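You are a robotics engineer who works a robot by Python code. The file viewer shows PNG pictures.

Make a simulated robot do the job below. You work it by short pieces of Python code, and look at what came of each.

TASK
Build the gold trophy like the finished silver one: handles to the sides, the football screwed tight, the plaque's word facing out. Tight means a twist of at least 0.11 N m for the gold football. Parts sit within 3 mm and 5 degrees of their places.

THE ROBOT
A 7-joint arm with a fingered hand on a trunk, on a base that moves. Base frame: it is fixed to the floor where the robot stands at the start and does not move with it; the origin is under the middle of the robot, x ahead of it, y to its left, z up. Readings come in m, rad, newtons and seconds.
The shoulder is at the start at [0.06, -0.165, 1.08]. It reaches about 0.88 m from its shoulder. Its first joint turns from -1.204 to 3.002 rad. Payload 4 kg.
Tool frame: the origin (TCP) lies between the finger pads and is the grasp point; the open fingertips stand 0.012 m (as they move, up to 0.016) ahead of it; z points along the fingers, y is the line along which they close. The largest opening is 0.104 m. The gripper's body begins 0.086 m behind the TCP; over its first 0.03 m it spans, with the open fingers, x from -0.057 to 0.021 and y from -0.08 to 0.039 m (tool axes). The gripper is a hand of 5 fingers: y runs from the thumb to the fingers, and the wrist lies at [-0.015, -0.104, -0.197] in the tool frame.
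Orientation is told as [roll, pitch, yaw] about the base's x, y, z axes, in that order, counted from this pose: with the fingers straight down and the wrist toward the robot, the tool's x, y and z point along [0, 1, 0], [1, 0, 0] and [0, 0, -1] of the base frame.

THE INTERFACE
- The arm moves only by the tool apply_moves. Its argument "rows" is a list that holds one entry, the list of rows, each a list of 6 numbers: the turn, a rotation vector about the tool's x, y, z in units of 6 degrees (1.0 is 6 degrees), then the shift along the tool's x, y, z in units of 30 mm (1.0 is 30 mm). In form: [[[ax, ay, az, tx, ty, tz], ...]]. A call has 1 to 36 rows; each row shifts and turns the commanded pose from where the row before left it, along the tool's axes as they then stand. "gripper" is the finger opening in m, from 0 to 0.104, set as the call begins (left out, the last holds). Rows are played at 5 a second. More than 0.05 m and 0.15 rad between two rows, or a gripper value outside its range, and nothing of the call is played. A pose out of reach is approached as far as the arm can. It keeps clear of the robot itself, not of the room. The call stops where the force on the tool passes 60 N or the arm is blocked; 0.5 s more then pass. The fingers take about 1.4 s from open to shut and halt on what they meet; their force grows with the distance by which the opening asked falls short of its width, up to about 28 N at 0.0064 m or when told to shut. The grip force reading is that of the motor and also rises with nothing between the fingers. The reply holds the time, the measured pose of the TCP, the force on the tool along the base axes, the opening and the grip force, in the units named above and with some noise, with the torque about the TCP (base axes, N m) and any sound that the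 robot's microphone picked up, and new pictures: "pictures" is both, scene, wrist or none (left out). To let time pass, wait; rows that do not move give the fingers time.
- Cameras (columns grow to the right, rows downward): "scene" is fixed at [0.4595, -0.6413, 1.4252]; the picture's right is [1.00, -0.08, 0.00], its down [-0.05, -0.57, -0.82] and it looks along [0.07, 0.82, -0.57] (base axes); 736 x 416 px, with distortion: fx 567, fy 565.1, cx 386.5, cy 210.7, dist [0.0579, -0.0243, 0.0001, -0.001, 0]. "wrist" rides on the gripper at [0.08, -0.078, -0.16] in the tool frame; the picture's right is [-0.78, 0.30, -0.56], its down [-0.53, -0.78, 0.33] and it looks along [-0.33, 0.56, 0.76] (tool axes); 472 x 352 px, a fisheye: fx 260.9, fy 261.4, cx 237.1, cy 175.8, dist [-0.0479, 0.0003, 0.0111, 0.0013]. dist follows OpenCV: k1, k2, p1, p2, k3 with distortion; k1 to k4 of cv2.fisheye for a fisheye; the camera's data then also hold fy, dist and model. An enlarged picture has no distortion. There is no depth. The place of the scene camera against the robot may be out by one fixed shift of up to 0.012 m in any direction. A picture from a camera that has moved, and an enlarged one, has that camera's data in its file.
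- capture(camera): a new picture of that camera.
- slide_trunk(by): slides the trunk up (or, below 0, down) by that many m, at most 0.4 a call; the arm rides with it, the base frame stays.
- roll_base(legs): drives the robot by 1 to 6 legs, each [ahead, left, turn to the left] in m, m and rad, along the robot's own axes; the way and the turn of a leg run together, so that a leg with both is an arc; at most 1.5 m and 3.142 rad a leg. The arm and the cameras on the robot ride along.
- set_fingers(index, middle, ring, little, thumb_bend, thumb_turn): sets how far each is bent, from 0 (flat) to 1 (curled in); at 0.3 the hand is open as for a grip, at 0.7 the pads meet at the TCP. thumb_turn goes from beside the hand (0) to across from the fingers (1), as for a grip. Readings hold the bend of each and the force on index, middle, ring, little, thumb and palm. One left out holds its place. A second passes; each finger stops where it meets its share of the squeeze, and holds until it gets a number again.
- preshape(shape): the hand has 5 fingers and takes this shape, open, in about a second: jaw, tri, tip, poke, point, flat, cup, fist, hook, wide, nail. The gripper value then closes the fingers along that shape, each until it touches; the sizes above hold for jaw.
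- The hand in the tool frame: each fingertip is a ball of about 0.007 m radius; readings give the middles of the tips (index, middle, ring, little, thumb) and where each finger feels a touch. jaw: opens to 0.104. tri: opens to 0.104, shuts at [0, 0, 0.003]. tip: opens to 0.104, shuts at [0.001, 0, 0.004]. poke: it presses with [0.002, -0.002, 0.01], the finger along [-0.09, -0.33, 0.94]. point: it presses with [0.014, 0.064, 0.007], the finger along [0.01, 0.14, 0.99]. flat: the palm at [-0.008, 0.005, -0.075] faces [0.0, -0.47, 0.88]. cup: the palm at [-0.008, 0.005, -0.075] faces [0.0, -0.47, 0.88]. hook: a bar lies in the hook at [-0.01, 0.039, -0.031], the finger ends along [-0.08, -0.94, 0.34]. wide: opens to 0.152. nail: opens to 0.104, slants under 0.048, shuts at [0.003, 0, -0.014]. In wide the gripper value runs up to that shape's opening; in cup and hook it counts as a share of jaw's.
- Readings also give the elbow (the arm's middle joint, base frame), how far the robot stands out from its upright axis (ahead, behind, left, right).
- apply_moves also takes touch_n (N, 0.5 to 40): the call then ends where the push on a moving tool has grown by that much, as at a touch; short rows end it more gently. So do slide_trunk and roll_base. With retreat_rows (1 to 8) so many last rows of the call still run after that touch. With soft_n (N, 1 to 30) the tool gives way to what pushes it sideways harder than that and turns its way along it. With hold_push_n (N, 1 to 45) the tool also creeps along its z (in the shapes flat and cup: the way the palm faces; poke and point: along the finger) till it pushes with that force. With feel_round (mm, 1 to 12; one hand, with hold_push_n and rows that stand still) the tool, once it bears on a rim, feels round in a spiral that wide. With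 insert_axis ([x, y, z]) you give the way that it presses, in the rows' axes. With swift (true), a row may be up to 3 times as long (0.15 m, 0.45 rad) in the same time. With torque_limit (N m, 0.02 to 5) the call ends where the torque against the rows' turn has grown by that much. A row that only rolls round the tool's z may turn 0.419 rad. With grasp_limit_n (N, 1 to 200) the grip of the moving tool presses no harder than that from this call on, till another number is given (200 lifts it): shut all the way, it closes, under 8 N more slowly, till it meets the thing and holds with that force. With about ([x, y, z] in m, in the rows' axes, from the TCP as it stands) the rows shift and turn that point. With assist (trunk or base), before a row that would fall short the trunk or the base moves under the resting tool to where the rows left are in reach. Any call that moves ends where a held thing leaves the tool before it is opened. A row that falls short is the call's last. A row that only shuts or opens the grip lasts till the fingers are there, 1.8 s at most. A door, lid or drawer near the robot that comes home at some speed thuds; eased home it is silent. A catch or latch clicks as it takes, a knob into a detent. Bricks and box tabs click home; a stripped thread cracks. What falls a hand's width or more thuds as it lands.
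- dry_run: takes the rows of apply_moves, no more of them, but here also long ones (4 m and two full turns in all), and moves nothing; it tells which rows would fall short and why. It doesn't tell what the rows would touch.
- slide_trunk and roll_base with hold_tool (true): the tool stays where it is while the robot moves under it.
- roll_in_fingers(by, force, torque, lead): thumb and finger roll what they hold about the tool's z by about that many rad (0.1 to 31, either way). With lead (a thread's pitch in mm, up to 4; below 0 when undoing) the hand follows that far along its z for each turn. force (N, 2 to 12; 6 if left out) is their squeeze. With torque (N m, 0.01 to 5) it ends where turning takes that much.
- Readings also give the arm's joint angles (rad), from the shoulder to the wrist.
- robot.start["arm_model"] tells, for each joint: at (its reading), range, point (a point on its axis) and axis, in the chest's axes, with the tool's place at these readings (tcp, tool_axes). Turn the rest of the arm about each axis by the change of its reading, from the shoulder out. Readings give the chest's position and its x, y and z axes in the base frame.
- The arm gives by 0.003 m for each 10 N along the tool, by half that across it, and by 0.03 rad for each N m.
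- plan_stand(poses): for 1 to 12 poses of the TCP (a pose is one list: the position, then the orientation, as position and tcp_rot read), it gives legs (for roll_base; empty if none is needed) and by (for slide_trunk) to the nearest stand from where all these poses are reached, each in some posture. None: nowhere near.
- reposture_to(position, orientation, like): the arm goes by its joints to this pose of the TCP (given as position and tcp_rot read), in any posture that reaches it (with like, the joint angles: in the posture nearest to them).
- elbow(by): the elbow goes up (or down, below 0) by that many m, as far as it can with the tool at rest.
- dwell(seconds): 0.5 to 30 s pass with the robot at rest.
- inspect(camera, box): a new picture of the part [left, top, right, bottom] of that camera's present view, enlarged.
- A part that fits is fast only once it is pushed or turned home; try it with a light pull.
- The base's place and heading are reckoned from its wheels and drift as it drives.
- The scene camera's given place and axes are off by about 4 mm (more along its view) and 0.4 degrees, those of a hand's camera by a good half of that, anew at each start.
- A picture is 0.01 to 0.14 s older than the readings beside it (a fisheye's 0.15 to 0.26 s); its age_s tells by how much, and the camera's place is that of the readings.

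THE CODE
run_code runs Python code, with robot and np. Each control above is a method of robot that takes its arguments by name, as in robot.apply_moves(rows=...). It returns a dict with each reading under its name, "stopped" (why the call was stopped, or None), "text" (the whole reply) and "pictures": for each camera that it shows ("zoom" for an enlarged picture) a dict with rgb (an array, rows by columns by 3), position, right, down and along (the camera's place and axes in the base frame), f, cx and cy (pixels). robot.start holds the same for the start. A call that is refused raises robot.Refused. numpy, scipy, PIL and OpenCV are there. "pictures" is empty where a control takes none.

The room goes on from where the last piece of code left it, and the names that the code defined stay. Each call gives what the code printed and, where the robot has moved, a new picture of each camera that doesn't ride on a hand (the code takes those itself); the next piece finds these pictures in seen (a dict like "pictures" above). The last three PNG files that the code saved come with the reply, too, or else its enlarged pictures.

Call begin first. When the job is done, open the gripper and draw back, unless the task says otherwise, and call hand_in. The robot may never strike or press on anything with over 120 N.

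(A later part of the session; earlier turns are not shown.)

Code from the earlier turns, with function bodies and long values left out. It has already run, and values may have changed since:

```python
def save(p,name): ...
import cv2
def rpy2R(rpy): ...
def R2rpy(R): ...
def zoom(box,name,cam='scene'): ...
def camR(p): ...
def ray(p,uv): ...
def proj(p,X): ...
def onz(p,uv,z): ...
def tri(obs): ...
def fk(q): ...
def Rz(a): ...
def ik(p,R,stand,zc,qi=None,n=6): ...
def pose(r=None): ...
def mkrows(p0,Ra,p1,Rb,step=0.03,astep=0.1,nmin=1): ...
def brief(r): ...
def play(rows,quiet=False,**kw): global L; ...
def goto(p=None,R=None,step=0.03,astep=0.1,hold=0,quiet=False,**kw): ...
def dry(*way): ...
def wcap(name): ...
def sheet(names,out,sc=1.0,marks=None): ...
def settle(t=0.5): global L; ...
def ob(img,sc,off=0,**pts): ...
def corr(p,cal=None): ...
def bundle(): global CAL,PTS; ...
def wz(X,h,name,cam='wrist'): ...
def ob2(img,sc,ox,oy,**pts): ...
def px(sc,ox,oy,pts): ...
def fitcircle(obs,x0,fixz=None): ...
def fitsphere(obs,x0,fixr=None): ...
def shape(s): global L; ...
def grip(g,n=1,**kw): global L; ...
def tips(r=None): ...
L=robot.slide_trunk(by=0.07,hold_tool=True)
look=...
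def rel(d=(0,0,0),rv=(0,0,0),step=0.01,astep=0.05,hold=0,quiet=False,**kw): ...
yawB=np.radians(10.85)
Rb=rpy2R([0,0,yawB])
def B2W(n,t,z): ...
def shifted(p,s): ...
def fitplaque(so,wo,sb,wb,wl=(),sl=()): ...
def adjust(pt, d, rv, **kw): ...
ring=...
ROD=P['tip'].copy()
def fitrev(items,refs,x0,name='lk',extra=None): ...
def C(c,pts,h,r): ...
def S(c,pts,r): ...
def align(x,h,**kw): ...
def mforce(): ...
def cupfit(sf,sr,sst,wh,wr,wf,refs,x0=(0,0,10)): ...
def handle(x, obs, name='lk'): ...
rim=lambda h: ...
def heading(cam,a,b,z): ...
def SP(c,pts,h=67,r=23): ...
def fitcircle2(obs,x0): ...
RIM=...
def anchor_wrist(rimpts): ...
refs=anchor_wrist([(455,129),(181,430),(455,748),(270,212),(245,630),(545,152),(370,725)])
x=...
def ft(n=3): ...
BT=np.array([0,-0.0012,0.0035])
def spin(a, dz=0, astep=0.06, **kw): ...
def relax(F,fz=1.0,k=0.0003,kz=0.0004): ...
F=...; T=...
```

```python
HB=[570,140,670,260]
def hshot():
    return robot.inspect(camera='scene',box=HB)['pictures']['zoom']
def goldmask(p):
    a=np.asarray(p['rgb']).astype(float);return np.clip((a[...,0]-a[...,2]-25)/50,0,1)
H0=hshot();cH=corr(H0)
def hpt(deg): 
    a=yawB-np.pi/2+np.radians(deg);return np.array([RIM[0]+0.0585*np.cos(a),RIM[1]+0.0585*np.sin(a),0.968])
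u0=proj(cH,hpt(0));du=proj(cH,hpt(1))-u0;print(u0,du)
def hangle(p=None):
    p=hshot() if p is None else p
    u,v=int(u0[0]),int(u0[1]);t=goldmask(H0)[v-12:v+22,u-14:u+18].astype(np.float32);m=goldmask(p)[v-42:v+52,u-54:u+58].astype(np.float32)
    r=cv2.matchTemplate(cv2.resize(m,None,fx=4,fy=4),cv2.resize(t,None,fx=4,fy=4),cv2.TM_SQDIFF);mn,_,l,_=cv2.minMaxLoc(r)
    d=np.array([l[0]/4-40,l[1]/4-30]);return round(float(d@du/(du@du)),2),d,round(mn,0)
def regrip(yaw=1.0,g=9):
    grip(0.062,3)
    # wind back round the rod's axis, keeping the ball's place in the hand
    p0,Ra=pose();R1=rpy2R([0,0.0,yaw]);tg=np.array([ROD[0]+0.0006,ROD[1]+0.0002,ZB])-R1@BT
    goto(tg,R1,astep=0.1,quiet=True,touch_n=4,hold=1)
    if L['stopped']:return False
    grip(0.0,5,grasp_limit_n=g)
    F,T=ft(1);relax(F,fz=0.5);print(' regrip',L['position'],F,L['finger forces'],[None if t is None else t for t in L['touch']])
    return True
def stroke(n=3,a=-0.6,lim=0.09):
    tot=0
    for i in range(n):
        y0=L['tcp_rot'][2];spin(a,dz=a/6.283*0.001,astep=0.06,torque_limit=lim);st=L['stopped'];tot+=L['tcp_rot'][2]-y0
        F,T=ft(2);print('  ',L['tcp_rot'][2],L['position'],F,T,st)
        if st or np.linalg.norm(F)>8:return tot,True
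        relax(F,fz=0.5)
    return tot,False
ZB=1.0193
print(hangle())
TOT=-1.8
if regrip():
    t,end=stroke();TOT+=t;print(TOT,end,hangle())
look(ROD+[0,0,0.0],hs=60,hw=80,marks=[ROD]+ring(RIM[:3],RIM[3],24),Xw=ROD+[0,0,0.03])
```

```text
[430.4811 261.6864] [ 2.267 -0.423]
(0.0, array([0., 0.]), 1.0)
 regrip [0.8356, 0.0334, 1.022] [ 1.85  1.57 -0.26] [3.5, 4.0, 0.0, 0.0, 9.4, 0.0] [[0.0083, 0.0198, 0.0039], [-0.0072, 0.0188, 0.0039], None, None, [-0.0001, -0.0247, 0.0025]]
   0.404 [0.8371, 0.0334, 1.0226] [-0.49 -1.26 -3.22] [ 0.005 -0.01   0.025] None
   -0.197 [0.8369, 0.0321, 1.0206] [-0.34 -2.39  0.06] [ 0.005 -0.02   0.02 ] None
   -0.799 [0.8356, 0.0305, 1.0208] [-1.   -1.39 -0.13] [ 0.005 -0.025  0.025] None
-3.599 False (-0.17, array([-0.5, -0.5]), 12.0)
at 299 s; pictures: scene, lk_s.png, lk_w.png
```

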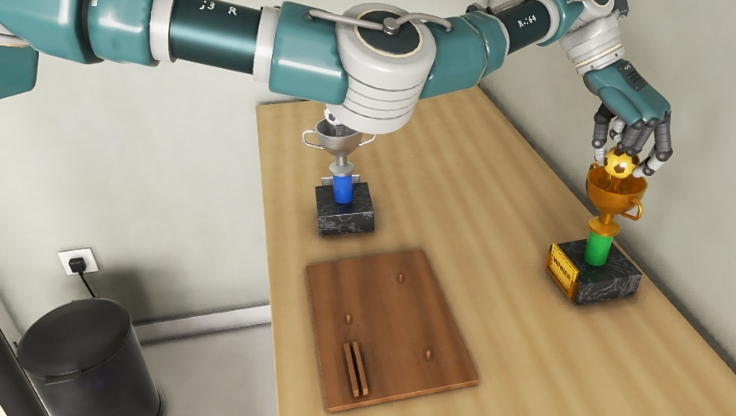

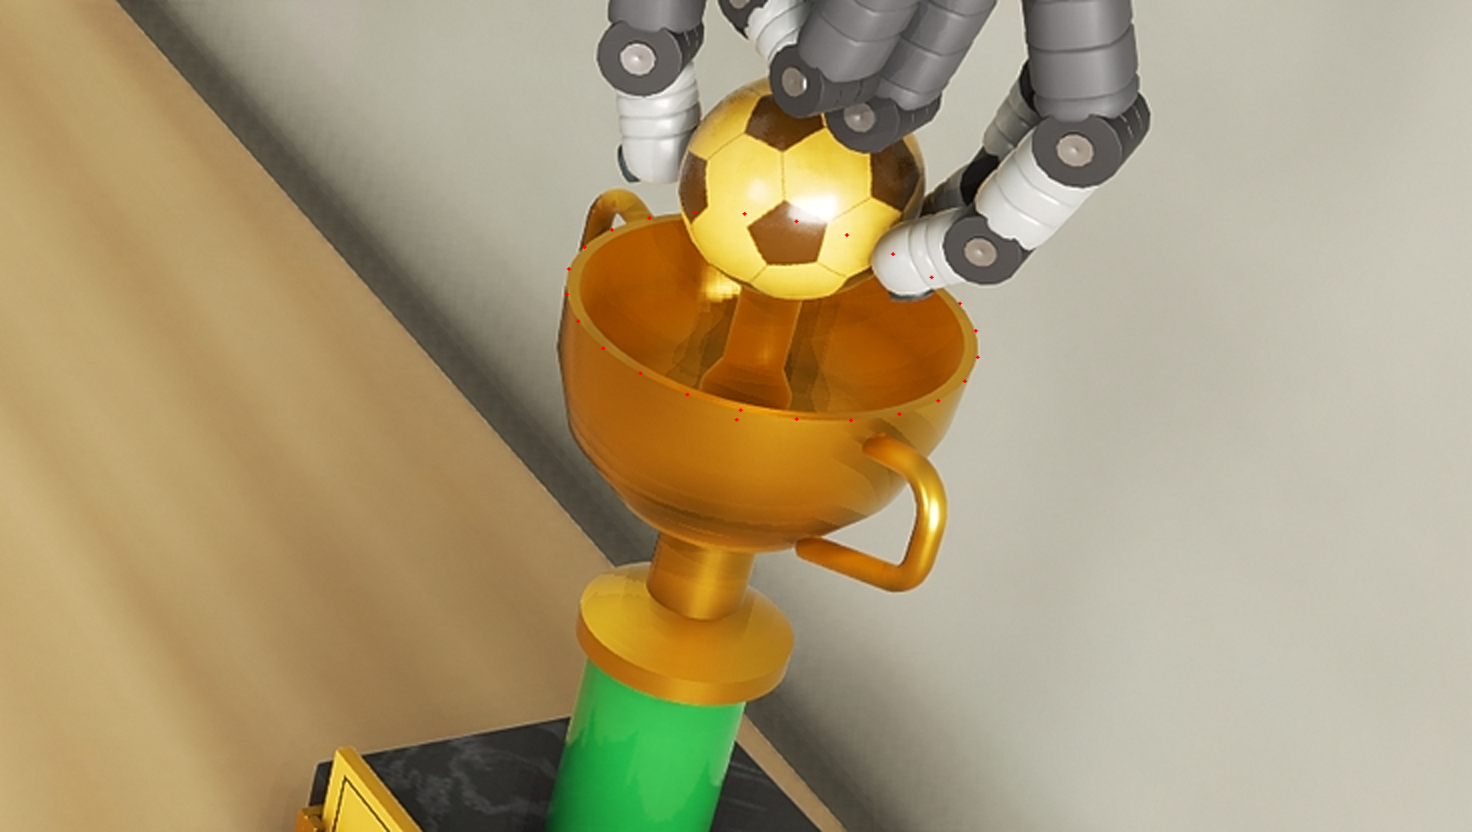

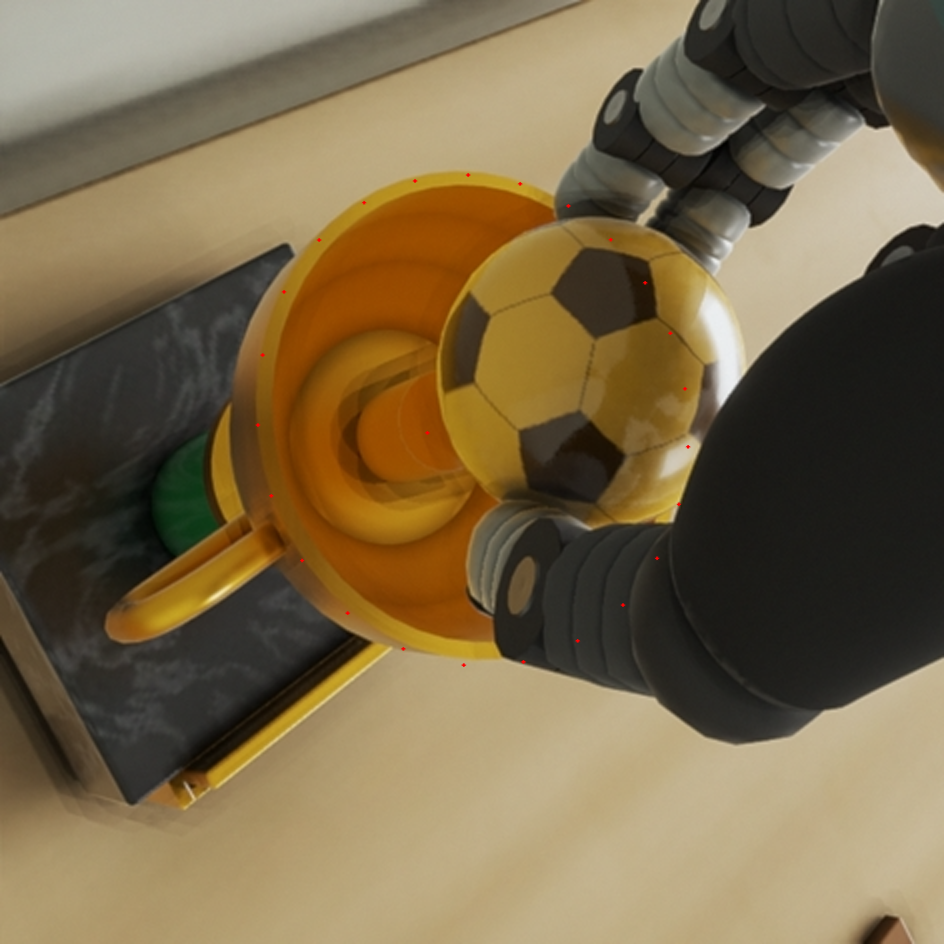

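```python
def strokes(n):
    global TOT,ZB
    for k in range(n):
        ZB=1.0193+(TOT+1.8)/6.283*0.001
        if not regrip():break
        t,end=stroke();TOT+=t;h=hangle();print('total',round(TOT,2),end,h)
        if end or abs(h[0])>1.5:break
strokes(4)
look(ROD+[0,0,0.0],hs=60,hw=80,marks=[ROD]+ring(RIM[:3],RIM[3],24),Xw=ROD+[0,0,0.03])
```

```text
regrip [0.8342, 0.0357, 1.0212] [0.87 1.5  0.  ] [4.9, 5.5, 0.1, 0.0, 8.7, 0.1] [[0.007, 0.019, 0.0042], [-0.0068, 0.0199, 0.0043], None, None, [0.0002, -0.0256, 0.0029]]
   0.402 [0.8364, 0.0331, 1.0211] [ 0.68  3.04 -0.04] [-0.02  -0.01   0.015] None
   -0.202 [0.8355, 0.0331, 1.0207] [ 2.22 -0.86 -0.12] [-0.02  0.    0.01] None
   -0.797 [0.8355, 0.0321, 1.021] [ 1.94 -2.06 -0.04] [0.025 0.    0.02 ] None
total -5.39 False (-0.3, array([-0.75, -0.25]), 9.0)
 regrip [0.8323, 0.0345, 1.0229] [ 0.55  0.77 -0.42] [3.4, 3.7, 0.0, 0.0, 5.7, 0.1] [[0.0064, 0.0199, 0.0042], [-0.007, 0.0214, 0.0048], None, None, [-0.0008, -0.0238, 0.0022]]
   0.392 [0.8328, 0.0346, 1.0216] [0.01 2.74 0.22] [0.01 0.01 0.02] None
   -0.214 [0.8334, 0.0328, 1.0234] [ 2.52  2.84 -0.08] [ 0.03  -0.015 -0.005] None
   -0.812 [0.8342, 0.0332, 1.023] [ 2.92 -0.42  0.05] [ 0.    -0.015  0.   ] None
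total -7.19 False (-0.32, array([-0.75,  0.  ]), 8.0)
 regrip [0.8339, 0.0332, 1.0193] [ 0.05  0.91 -0.54] [4.6, 5.1, 0.0, 0.0, 8.6, 0.0] [[0.0074, 0.0207, 0.0031], [-0.0075, 0.0198, 0.0035], None, None, [0.0003, -0.0233, 0.0023]]
   0.402 [0.8345, 0.0344, 1.0203] [ 1.49  1.45 -0.04] [-0.005  0.005  0.02 ] None
   -0.194 [0.8353, 0.034, 1.0203] [ 0.37 -0.12  0.02] [-0.005 -0.015  0.01 ] None
   -0.801 [0.8337, 0.033, 1.0203] [ 2.76 -0.12 -0.07] [-0.06  -0.05   0.015] None
total -8.99 False (-0.43, array([-1.,  0.]), 2.0)
 regrip [0.8335, 0.0338, 1.0214] [-0.17  0.68 -0.2 ] [4.8, 4.4, 0.0, 0.1, 8.5, 0.0] [[0.0069, 0.0207, 0.0035], [-0.007, 0.0207, 0.0037], None, None, [0.0006, -0.0244, 0.0032]]
   0.401 [0.8333, 0.0328, 1.0219] [-0.48  2.43 -0.17] [-0.015  0.03  -0.015] None
   -0.195 [0.8331, 0.0325, 1.0221] [0.68 0.4  0.06] [0.005 0.005 0.005] None
   -0.797 [0.8327, 0.0316, 1.0223] [0.04 1.76 0.22] [0.03  0.035 0.005] None
total -10.79 False (-0.45, array([-1.  ,  0.25]), 6.0)
at 381 s; pictures: scene, lk_s.png, lk_w.png
```

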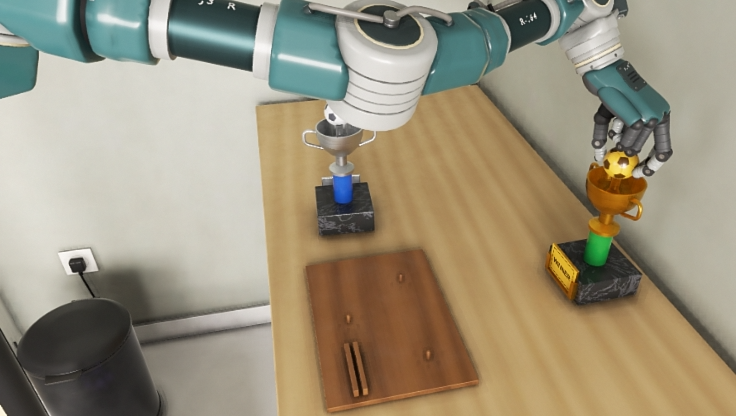

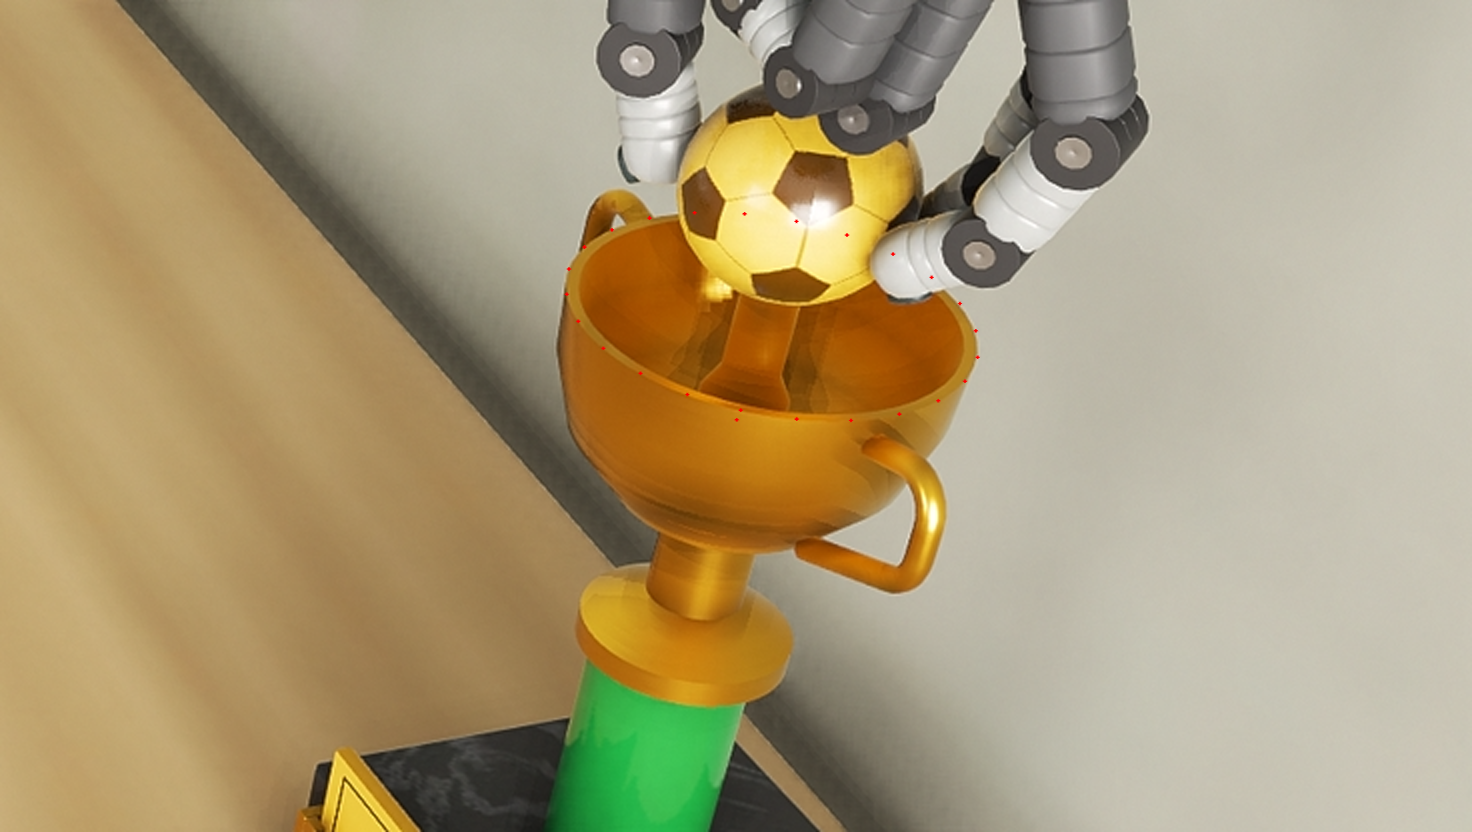

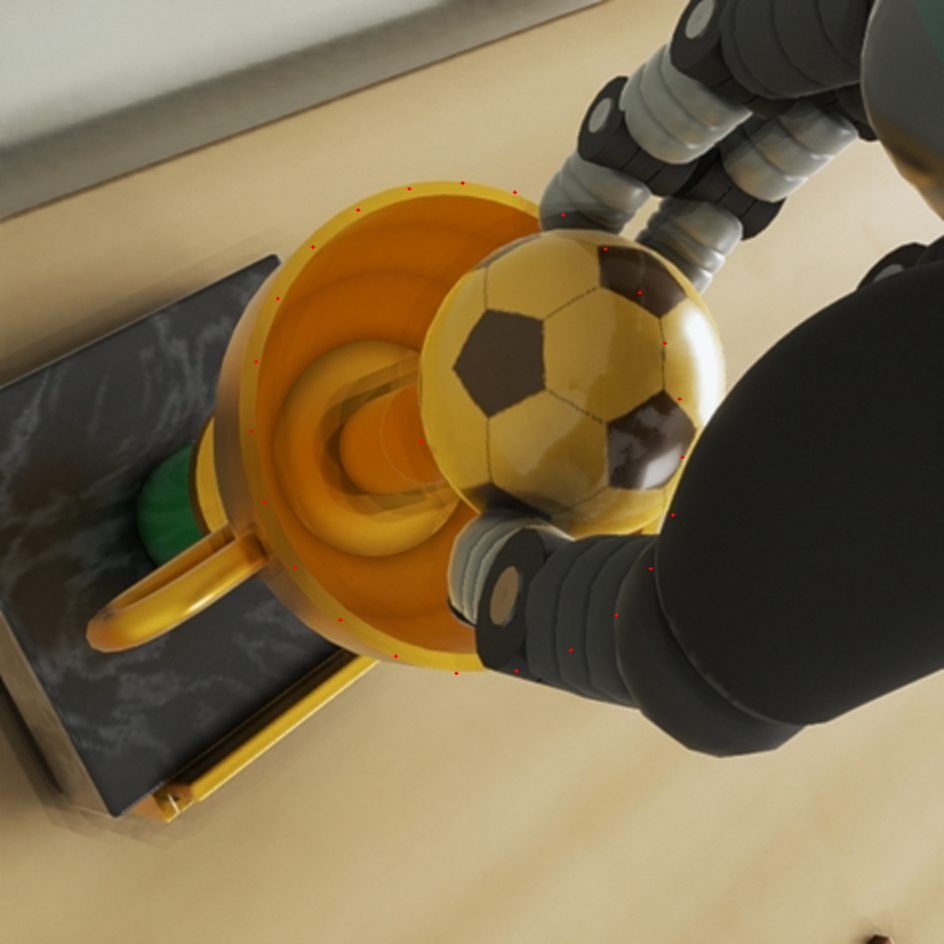

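```python
strokes(4)
look(ROD+[0,0,0.0],hs=60,hw=80,marks=[ROD]+ring(RIM[:3],RIM[3],24),Xw=ROD+[0,0,0.03])
```

```text
regrip [0.8352, 0.0348, 1.0207] [ 0.78 -0.13  0.25] [4.3, 4.7, 0.0, 0.0, 8.3, 0.0] [[0.0068, 0.0199, 0.003], [-0.0067, 0.0197, 0.0036], None, None, [0.0003, -0.0242, 0.0024]]
   0.4 [0.8358, 0.0338, 1.021] [-0.02  0.37  0.61] [ 0.02 -0.01 -0.02] None
   -0.203 [0.8362, 0.0313, 1.0203] [-0.74 -1.08  0.01] [0.005 0.045 0.025] None
   -0.798 [0.8337, 0.0308, 1.0204] [-1.6  -2.08 -0.26] [0.01  0.    0.015] None
total -12.58 False (-0.43, array([-1.,  0.]), 5.0)
 regrip [0.8346, 0.0343, 1.0199] [-0.49 -0.07 -0.04] [4.6, 4.1, 0.0, 0.1, 8.5, 0.1] [[0.0071, 0.0199, 0.0041], [-0.0074, 0.0196, 0.004], None, None, [-0.0003, -0.0255, 0.0028]]
   0.398 [0.8358, 0.0331, 1.0195] [ 0.86 -0.28  0.62] [ 0.    -0.025 -0.01 ] None
   -0.201 [0.8348, 0.0324, 1.0195] [-0.21 -1.51 -0.04] [ 0.    -0.03   0.025] None
   -0.805 [0.8358, 0.0309, 1.0205] [-1.23 -1.96  0.15] [0.   0.05 0.01] None
total -14.39 False (-0.43, array([-1.,  0.]), 3.0)
 regrip [0.8322, 0.0319, 1.0199] [-0.36  0.57 -0.28] [4.0, 3.8, 0.0, 0.1, 7.7, 0.0] [[0.0082, 0.0208, 0.0029], [-0.0081, 0.0215, 0.0034], None, None, [0.0009, -0.023, 0.0021]]
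   0.404 [0.834, 0.033, 1.0202] [ 0.13  0.68 -0.02] [-0.01   0.005  0.02 ] None
   -0.198 [0.8343, 0.0325, 1.0202] [ 0.7   2.8  -0.06] [ 0.015 -0.025  0.015] None
   -0.802 [0.8325, 0.033, 1.0195] [2.11 1.19 0.03] [ 0.01  -0.015  0.   ] None
total -16.19 False (-0.45, array([-1.  ,  0.25]), 4.0)
 regrip [0.8333, 0.033, 1.0192] [-0.09 -0.36 -0.23] [4.1, 4.5, 0.1, 0.0, 8.7, 0.0] [[0.0068, 0.0206, 0.003], [-0.0072, 0.0198, 0.0027], None, None, [0.0002, -0.0234, 0.0035]]
   0.398 [0.8357, 0.0322, 1.0187] [-0.16  0.3  -0.15] [-0.02   0.025  0.01 ] None
   -0.204 [0.8344, 0.0334, 1.0191] [ 1.16  2.33 -0.08] [ 0.    -0.045  0.04 ] None
   -0.803 [0.8341, 0.0329, 1.0193] [ 1.32 -1.36  0.  ] [-0.045  0.01   0.01 ] None
total -17.98 False (-0.45, array([-1.  ,  0.25]), 5.0)
at 463 s; pictures: scene, lk_s.png, lk_w.png
```

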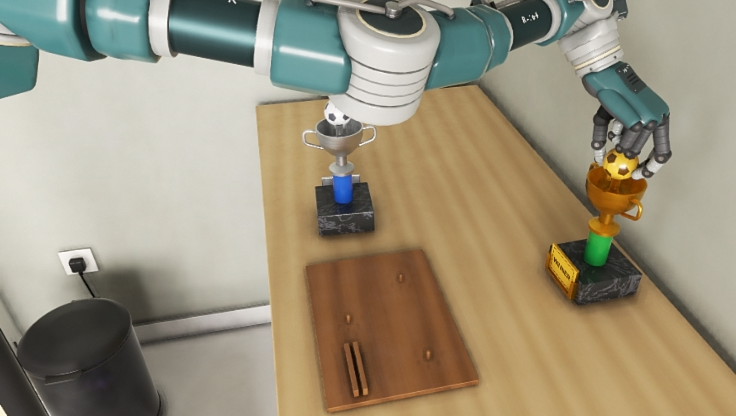

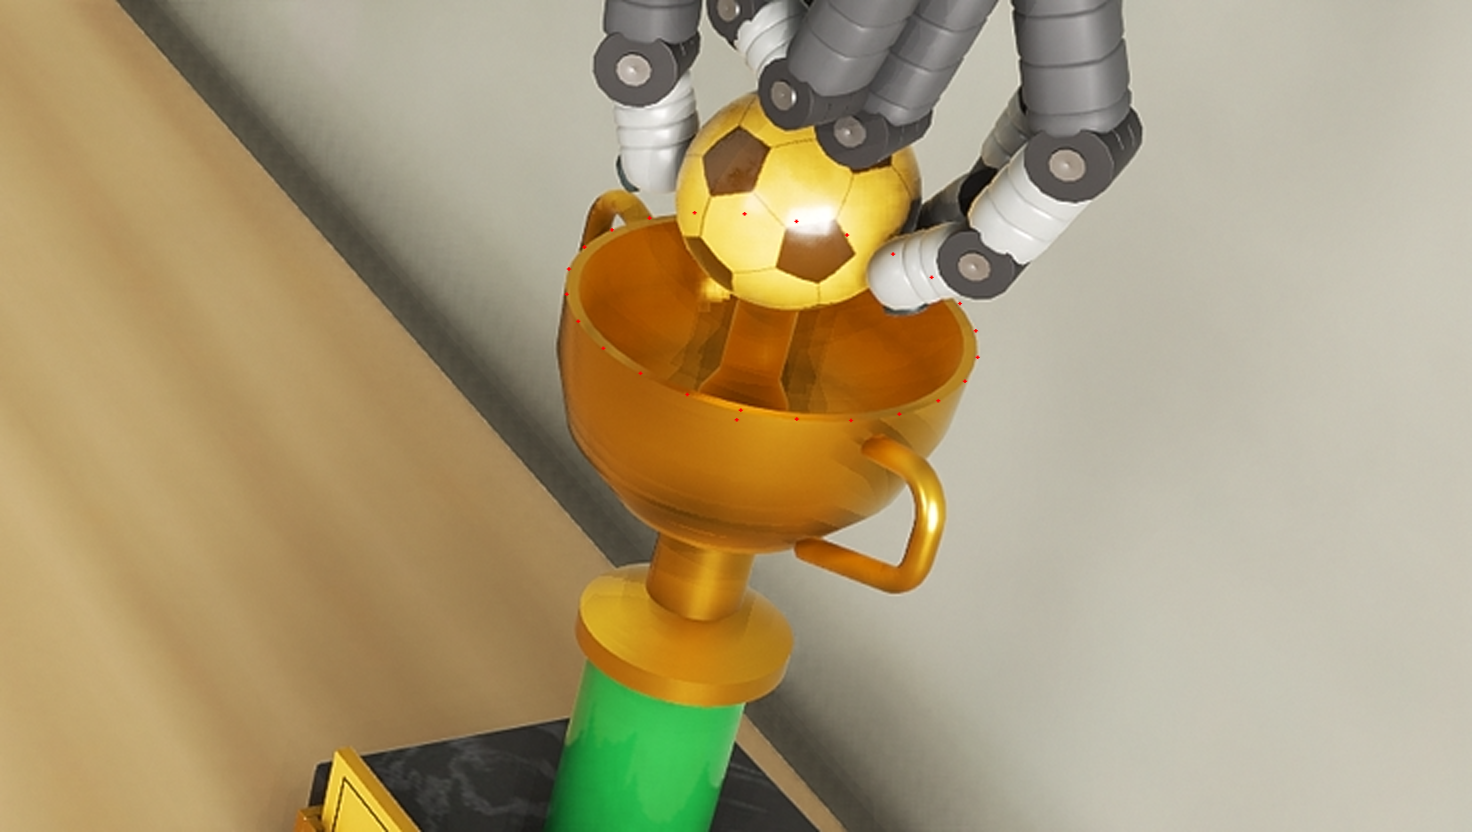

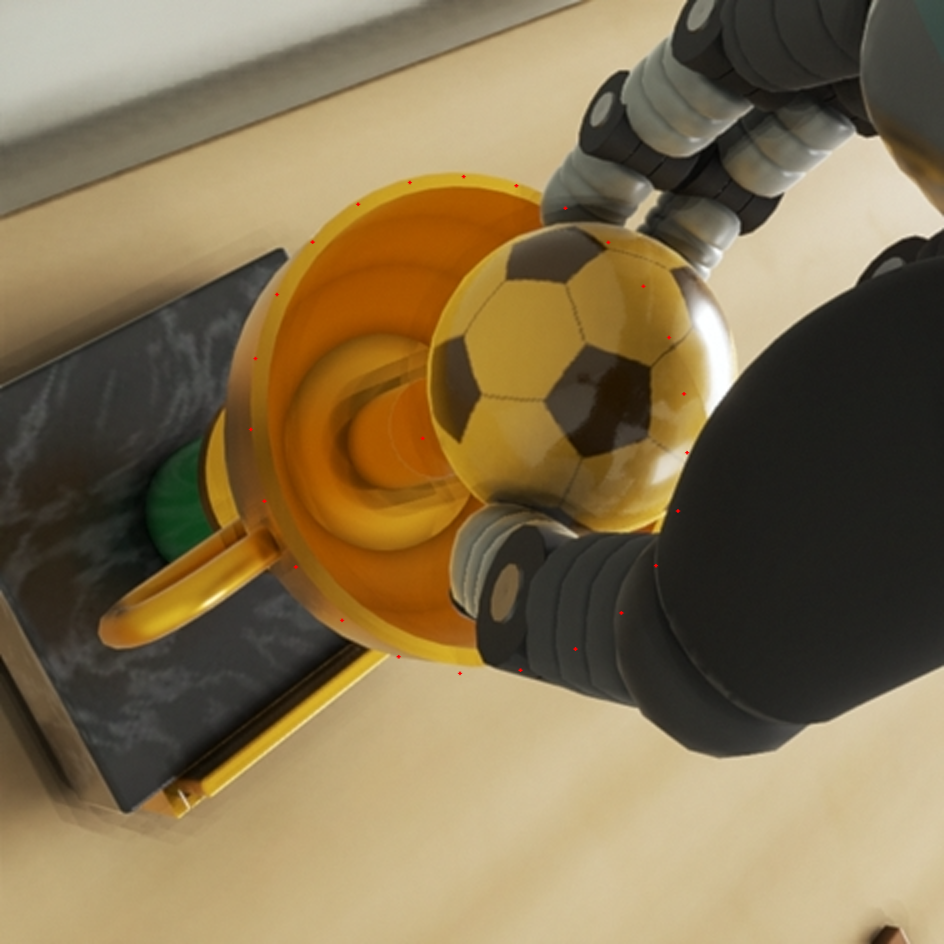

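```python
print(L['chest position'],L['trunk travel left (down, up)'],L['joint angles'])
strokes(3)
look(ROD+[0,0,0.0],hs=60,hw=80,marks=[ROD]+ring(RIM[:3],RIM[3],24),Xw=ROD+[0,0,0.03])
```

```text
[0.0071, 0.0001, 1.3024] [-0.796, 0.114] [1.218, 0.845, -1.101, 0.848, 0.62, -1.525, 1.531]
 regrip [0.8354, 0.0321, 1.0195] [0.8  0.34 0.09] [5.4, 3.9, 0.1, 0.0, 8.8, 0.0] [[0.0085, 0.0211, 0.0025], [-0.0077, 0.02, 0.0028], None, None, [0.0004, -0.0247, 0.003]]
   0.395 [0.8346, 0.0311, 1.0208] [-2.92  0.99 -0.2 ] [-0.01   0.01   0.025] None
   -0.203 [0.8347, 0.0304, 1.0195] [-2.18 -0.87 -0.04] [-0.005  0.035 -0.02 ] None
   -0.799 [0.833, 0.0307, 1.0191] [-2.8   1.23 -0.23] [-0.025  0.025  0.05 ] None
total -19.78 False (-0.11, array([-0.25,  0.  ]), 5.0)
 regrip [0.834, 0.0324, 1.0195] [1.22 1.38 0.01] [4.5, 4.3, 0.0, 0.1, 8.7, 0.0] [[0.0079, 0.0205, 0.0041], [-0.0071, 0.021, 0.0034], None, None, [-0.0002, -0.0228, 0.003]]
   0.408 [0.8343, 0.0327, 1.0194] [-0.88  0.91  0.11] [-0.015  0.03  -0.01 ] None
   -0.198 [0.8353, 0.0321, 1.018] [-0.56  0.26 -0.25] [ 0.005 -0.02  -0.005] None
   -0.798 [0.8338, 0.0319, 1.0187] [-1.    2.66 -0.1 ] [0.025 0.025 0.025] None
total -21.59 False (0.03, array([0.25, 1.  ]), 6.0)
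 regrip [0.835, 0.0343, 1.0184] [ 0.55 -0.09 -0.36] [2.4, 3.1, 0.0, 0.0, 6.3, 0.0] [[0.0074, 0.0185, 0.0043], [-0.0066, 0.0195, 0.0039], None, None, [0.0011, -0.0249, 0.0031]]
   0.403 [0.8351, 0.0334, 1.019] [ 0.26 -1.09  0.05] [-0.025  0.015  0.02 ] None
   -0.199 [0.8361, 0.0323, 1.019] [0.86 0.28 0.26] [-0.005  0.    -0.005] None
   -0.799 [0.8356, 0.0323, 1.0184] [ 0.47 -0.93  0.16] [-0.035 -0.025 -0.02 ] None
total -23.39 False (-0.34, array([-0.75,  0.25]), 10.0)
at 526 s; pictures: scene, lk_s.png, lk_w.png
```

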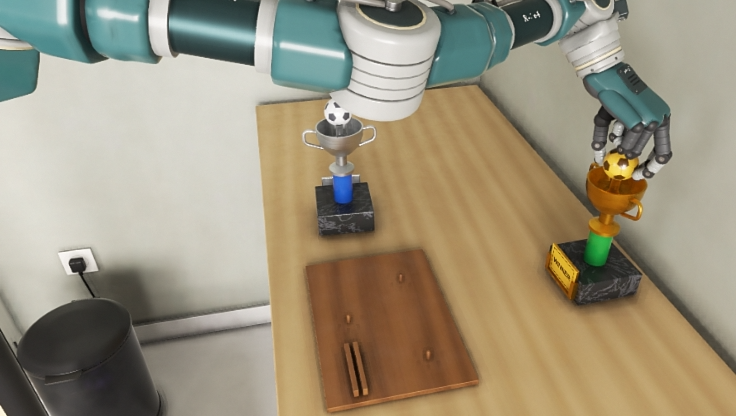

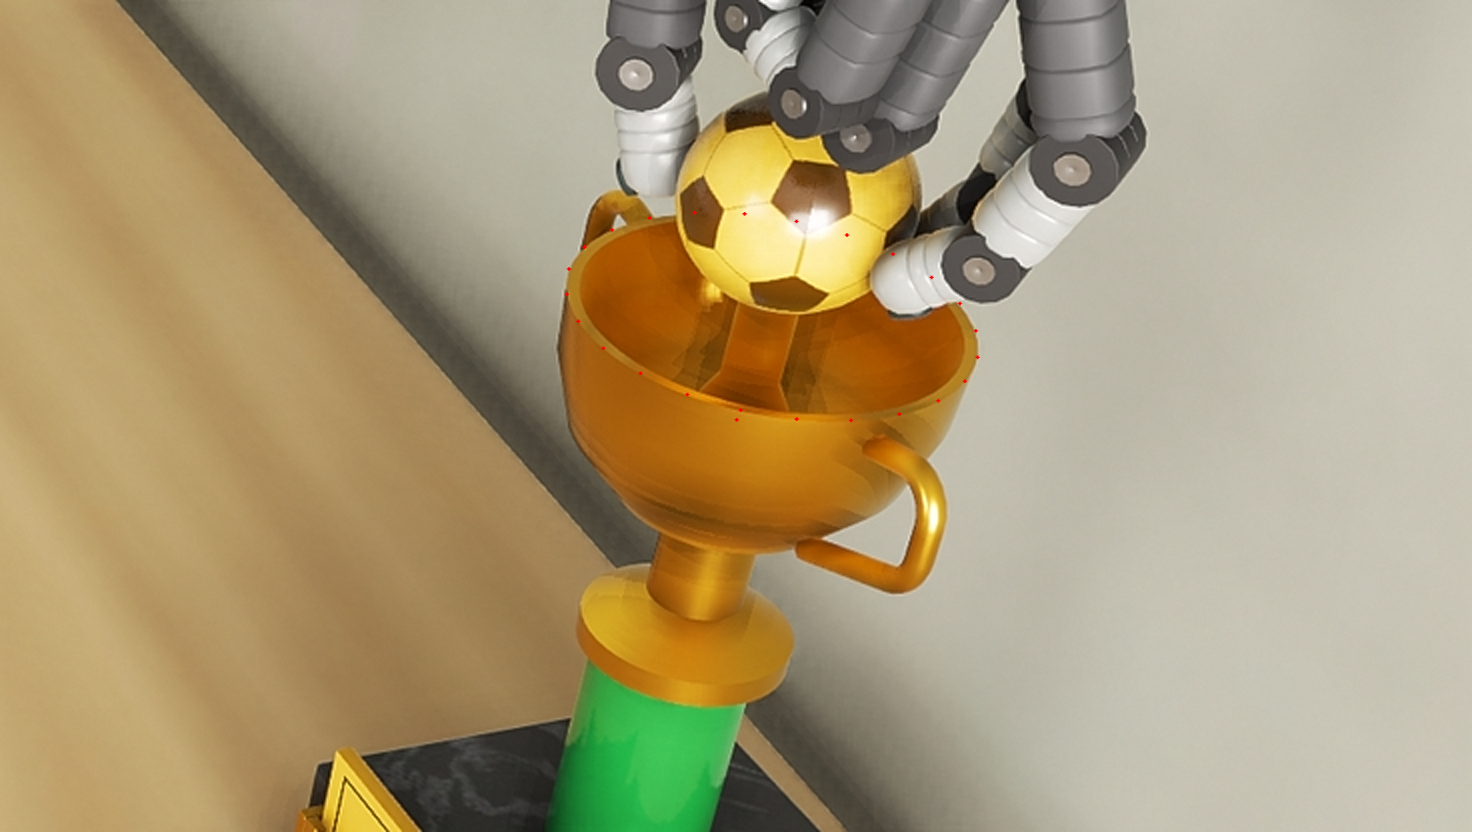

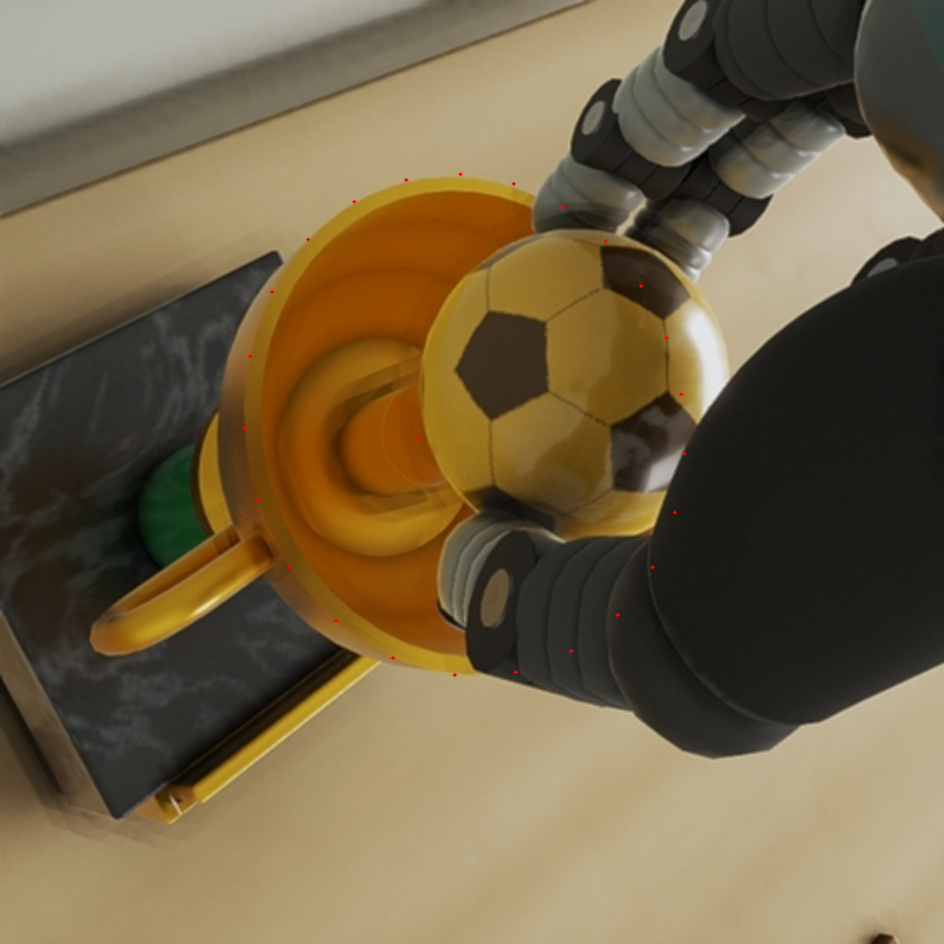

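```python
strokes(3)
look(ROD+[0,0,0.0],hs=60,hw=80,marks=[ROD]+ring(RIM[:3],RIM[3],24),Xw=ROD+[0,0,0.03])
```

```text
regrip [0.8347, 0.0354, 1.022] [ 1.13  2.26 -0.61] [4.4, 5.2, 0.1, 0.1, 8.5, 0.0] [[0.0068, 0.0188, 0.0033], [-0.007, 0.0191, 0.0045], None, None, [-0.0001, -0.0266, 0.0033]]
   0.399 [0.8364, 0.0346, 1.0201] [2.17 0.02 0.6 ] [-0.045  0.01   0.005] None
   -0.197 [0.8367, 0.0329, 1.021] [ 0.32 -1.56 -0.16] [-0.005 -0.005  0.005] None
   -0.802 [0.8368, 0.0301, 1.0193] [-0.36 -2.95  0.81] [-0.055 -0.045  0.   ] None
total -25.19 False (-1.32, array([-3. ,  0.5]), 8.0)
 regrip [0.8335, 0.0342, 1.0199] [-0.64 -0.72 -0.22] [3.5, 4.6, 0.1, 0.0, 8.8, 0.0] [[0.0074, 0.0195, 0.0048], [-0.0073, 0.0207, 0.0043], None, None, [0.0009, -0.024, 0.0025]]
   0.404 [0.8336, 0.0327, 1.0202] [0.23 1.82 0.58] [ 0.   -0.02  0.03] None
   -0.2 [0.8355, 0.034, 1.0208] [ 1.73 -0.72  0.3 ] [0.01  0.015 0.07 ] None
   -0.801 [0.8342, 0.0331, 1.0206] [ 3.28 -0.1   0.82] [-0.015 -0.005  0.185] None
total -26.98 False (-3.19, array([-7.25,  1.25]), 16.0)
at 568 s; pictures: scene, lk_s.png, lk_w.png
```

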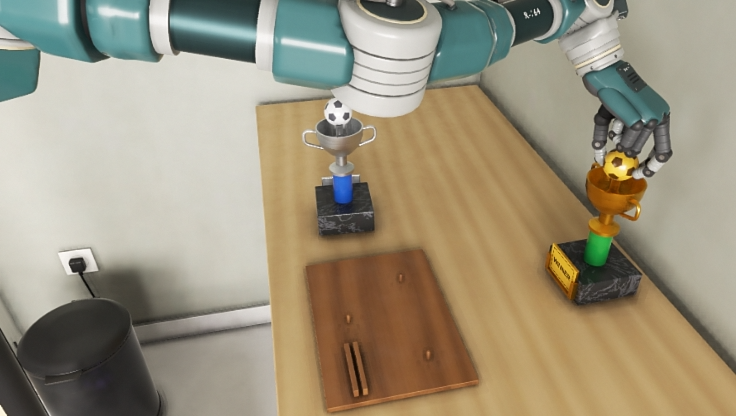

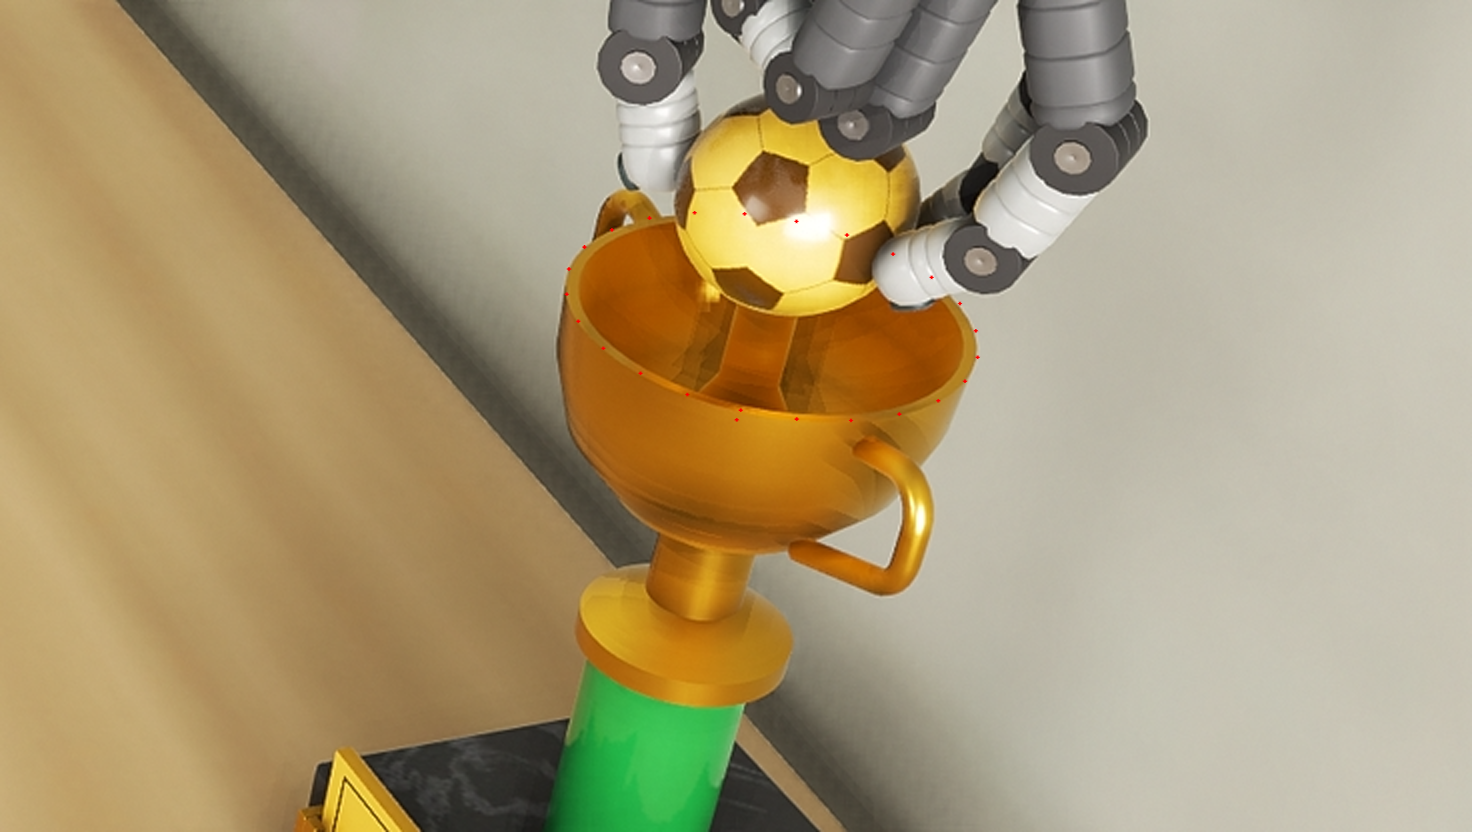

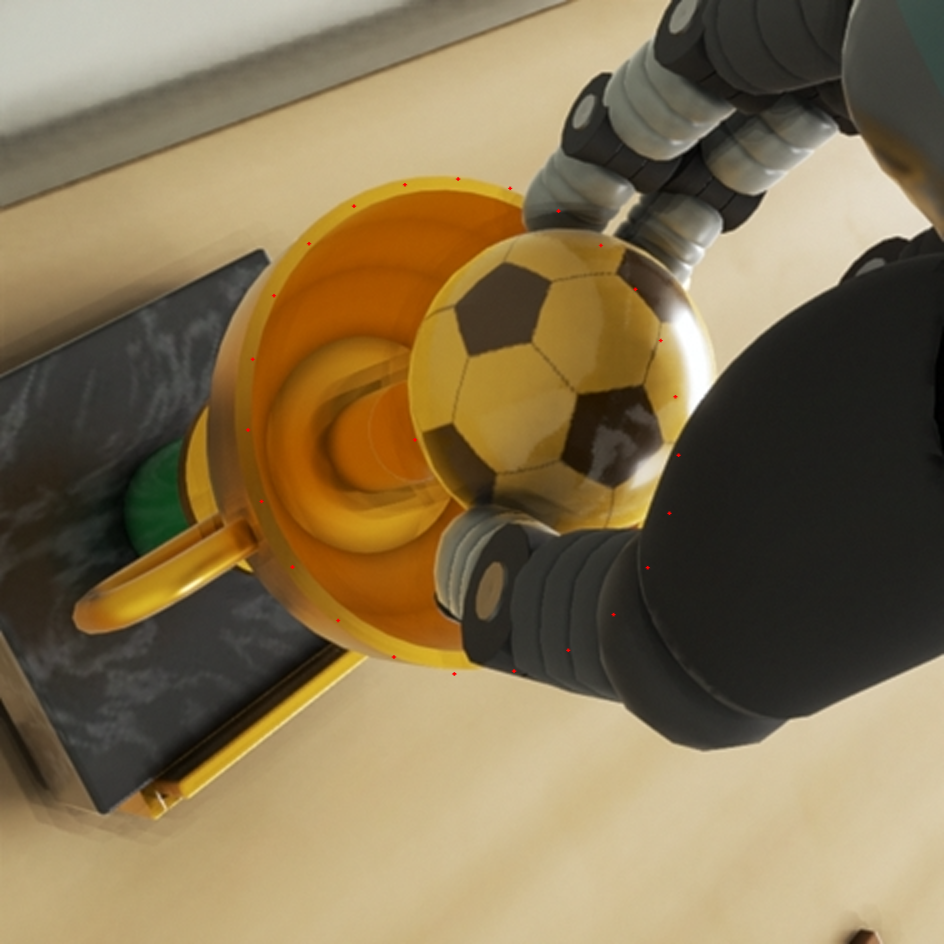

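```python
Ts=[]
for i in range(6):
    settle(0.5);Ts.append(L['wrist_torque'][2])
print('held',Ts,np.mean(Ts),L.get('mean force'),hangle())
grip(0.064,4);brief(L)
Ts=[]
for i in range(6):
    settle(0.5);Ts.append(L['wrist_torque'][2])
print('open',Ts,np.mean(Ts),hangle())
rel([0,0,0.05],step=0.006,touch_n=3,quiet=True)
goto([0.845,-0.055,1.085],Rb,step=0.02,hold=3)
look(ROD+[0,0,-0.02],hs=60,hw=80,Xw=ROD+[0,0,-0.01]);print(hangle())
```

```text
held [0.14, 0.13, 0.14, 0.12, 0.05, 0.08] 0.11 [0.2, -0.32, 0.59] (-3.08, array([-7.  ,  1.25]), 10.0)
pos [0.8353 0.0316 1.0191] rot [-0.005  0.001 -0.801] F [-0.2, 0.1, 0.3] T [0.0, 0.02, -0.02] open 0.0651 grip 0.1 ff [0.0, 0.0, 0.0, 0.0, 0.1, 0.0] stop None {}
open [-0.01, -0.01, -0.02, -0.02, 0.02, 0.01] -0.004999999999999998 (-2.98, array([-6.75,  1.25]), 16.0)
pos [ 0.8454 -0.057   1.0842] rot [-0.006 -0.008  0.186] F [0.2, -0.8, -0.1] T [0.0, 0.01, -0.02] open 0.0651 grip 0.0 ff [0.1, 0.1, 0.1, 0.1, 0.0, 0.1] stop None {}
(-2.98, array([-6.75,  1.25]), 15.0)
at 582 s; pictures: scene, lk_s.png, lk_w.png
```

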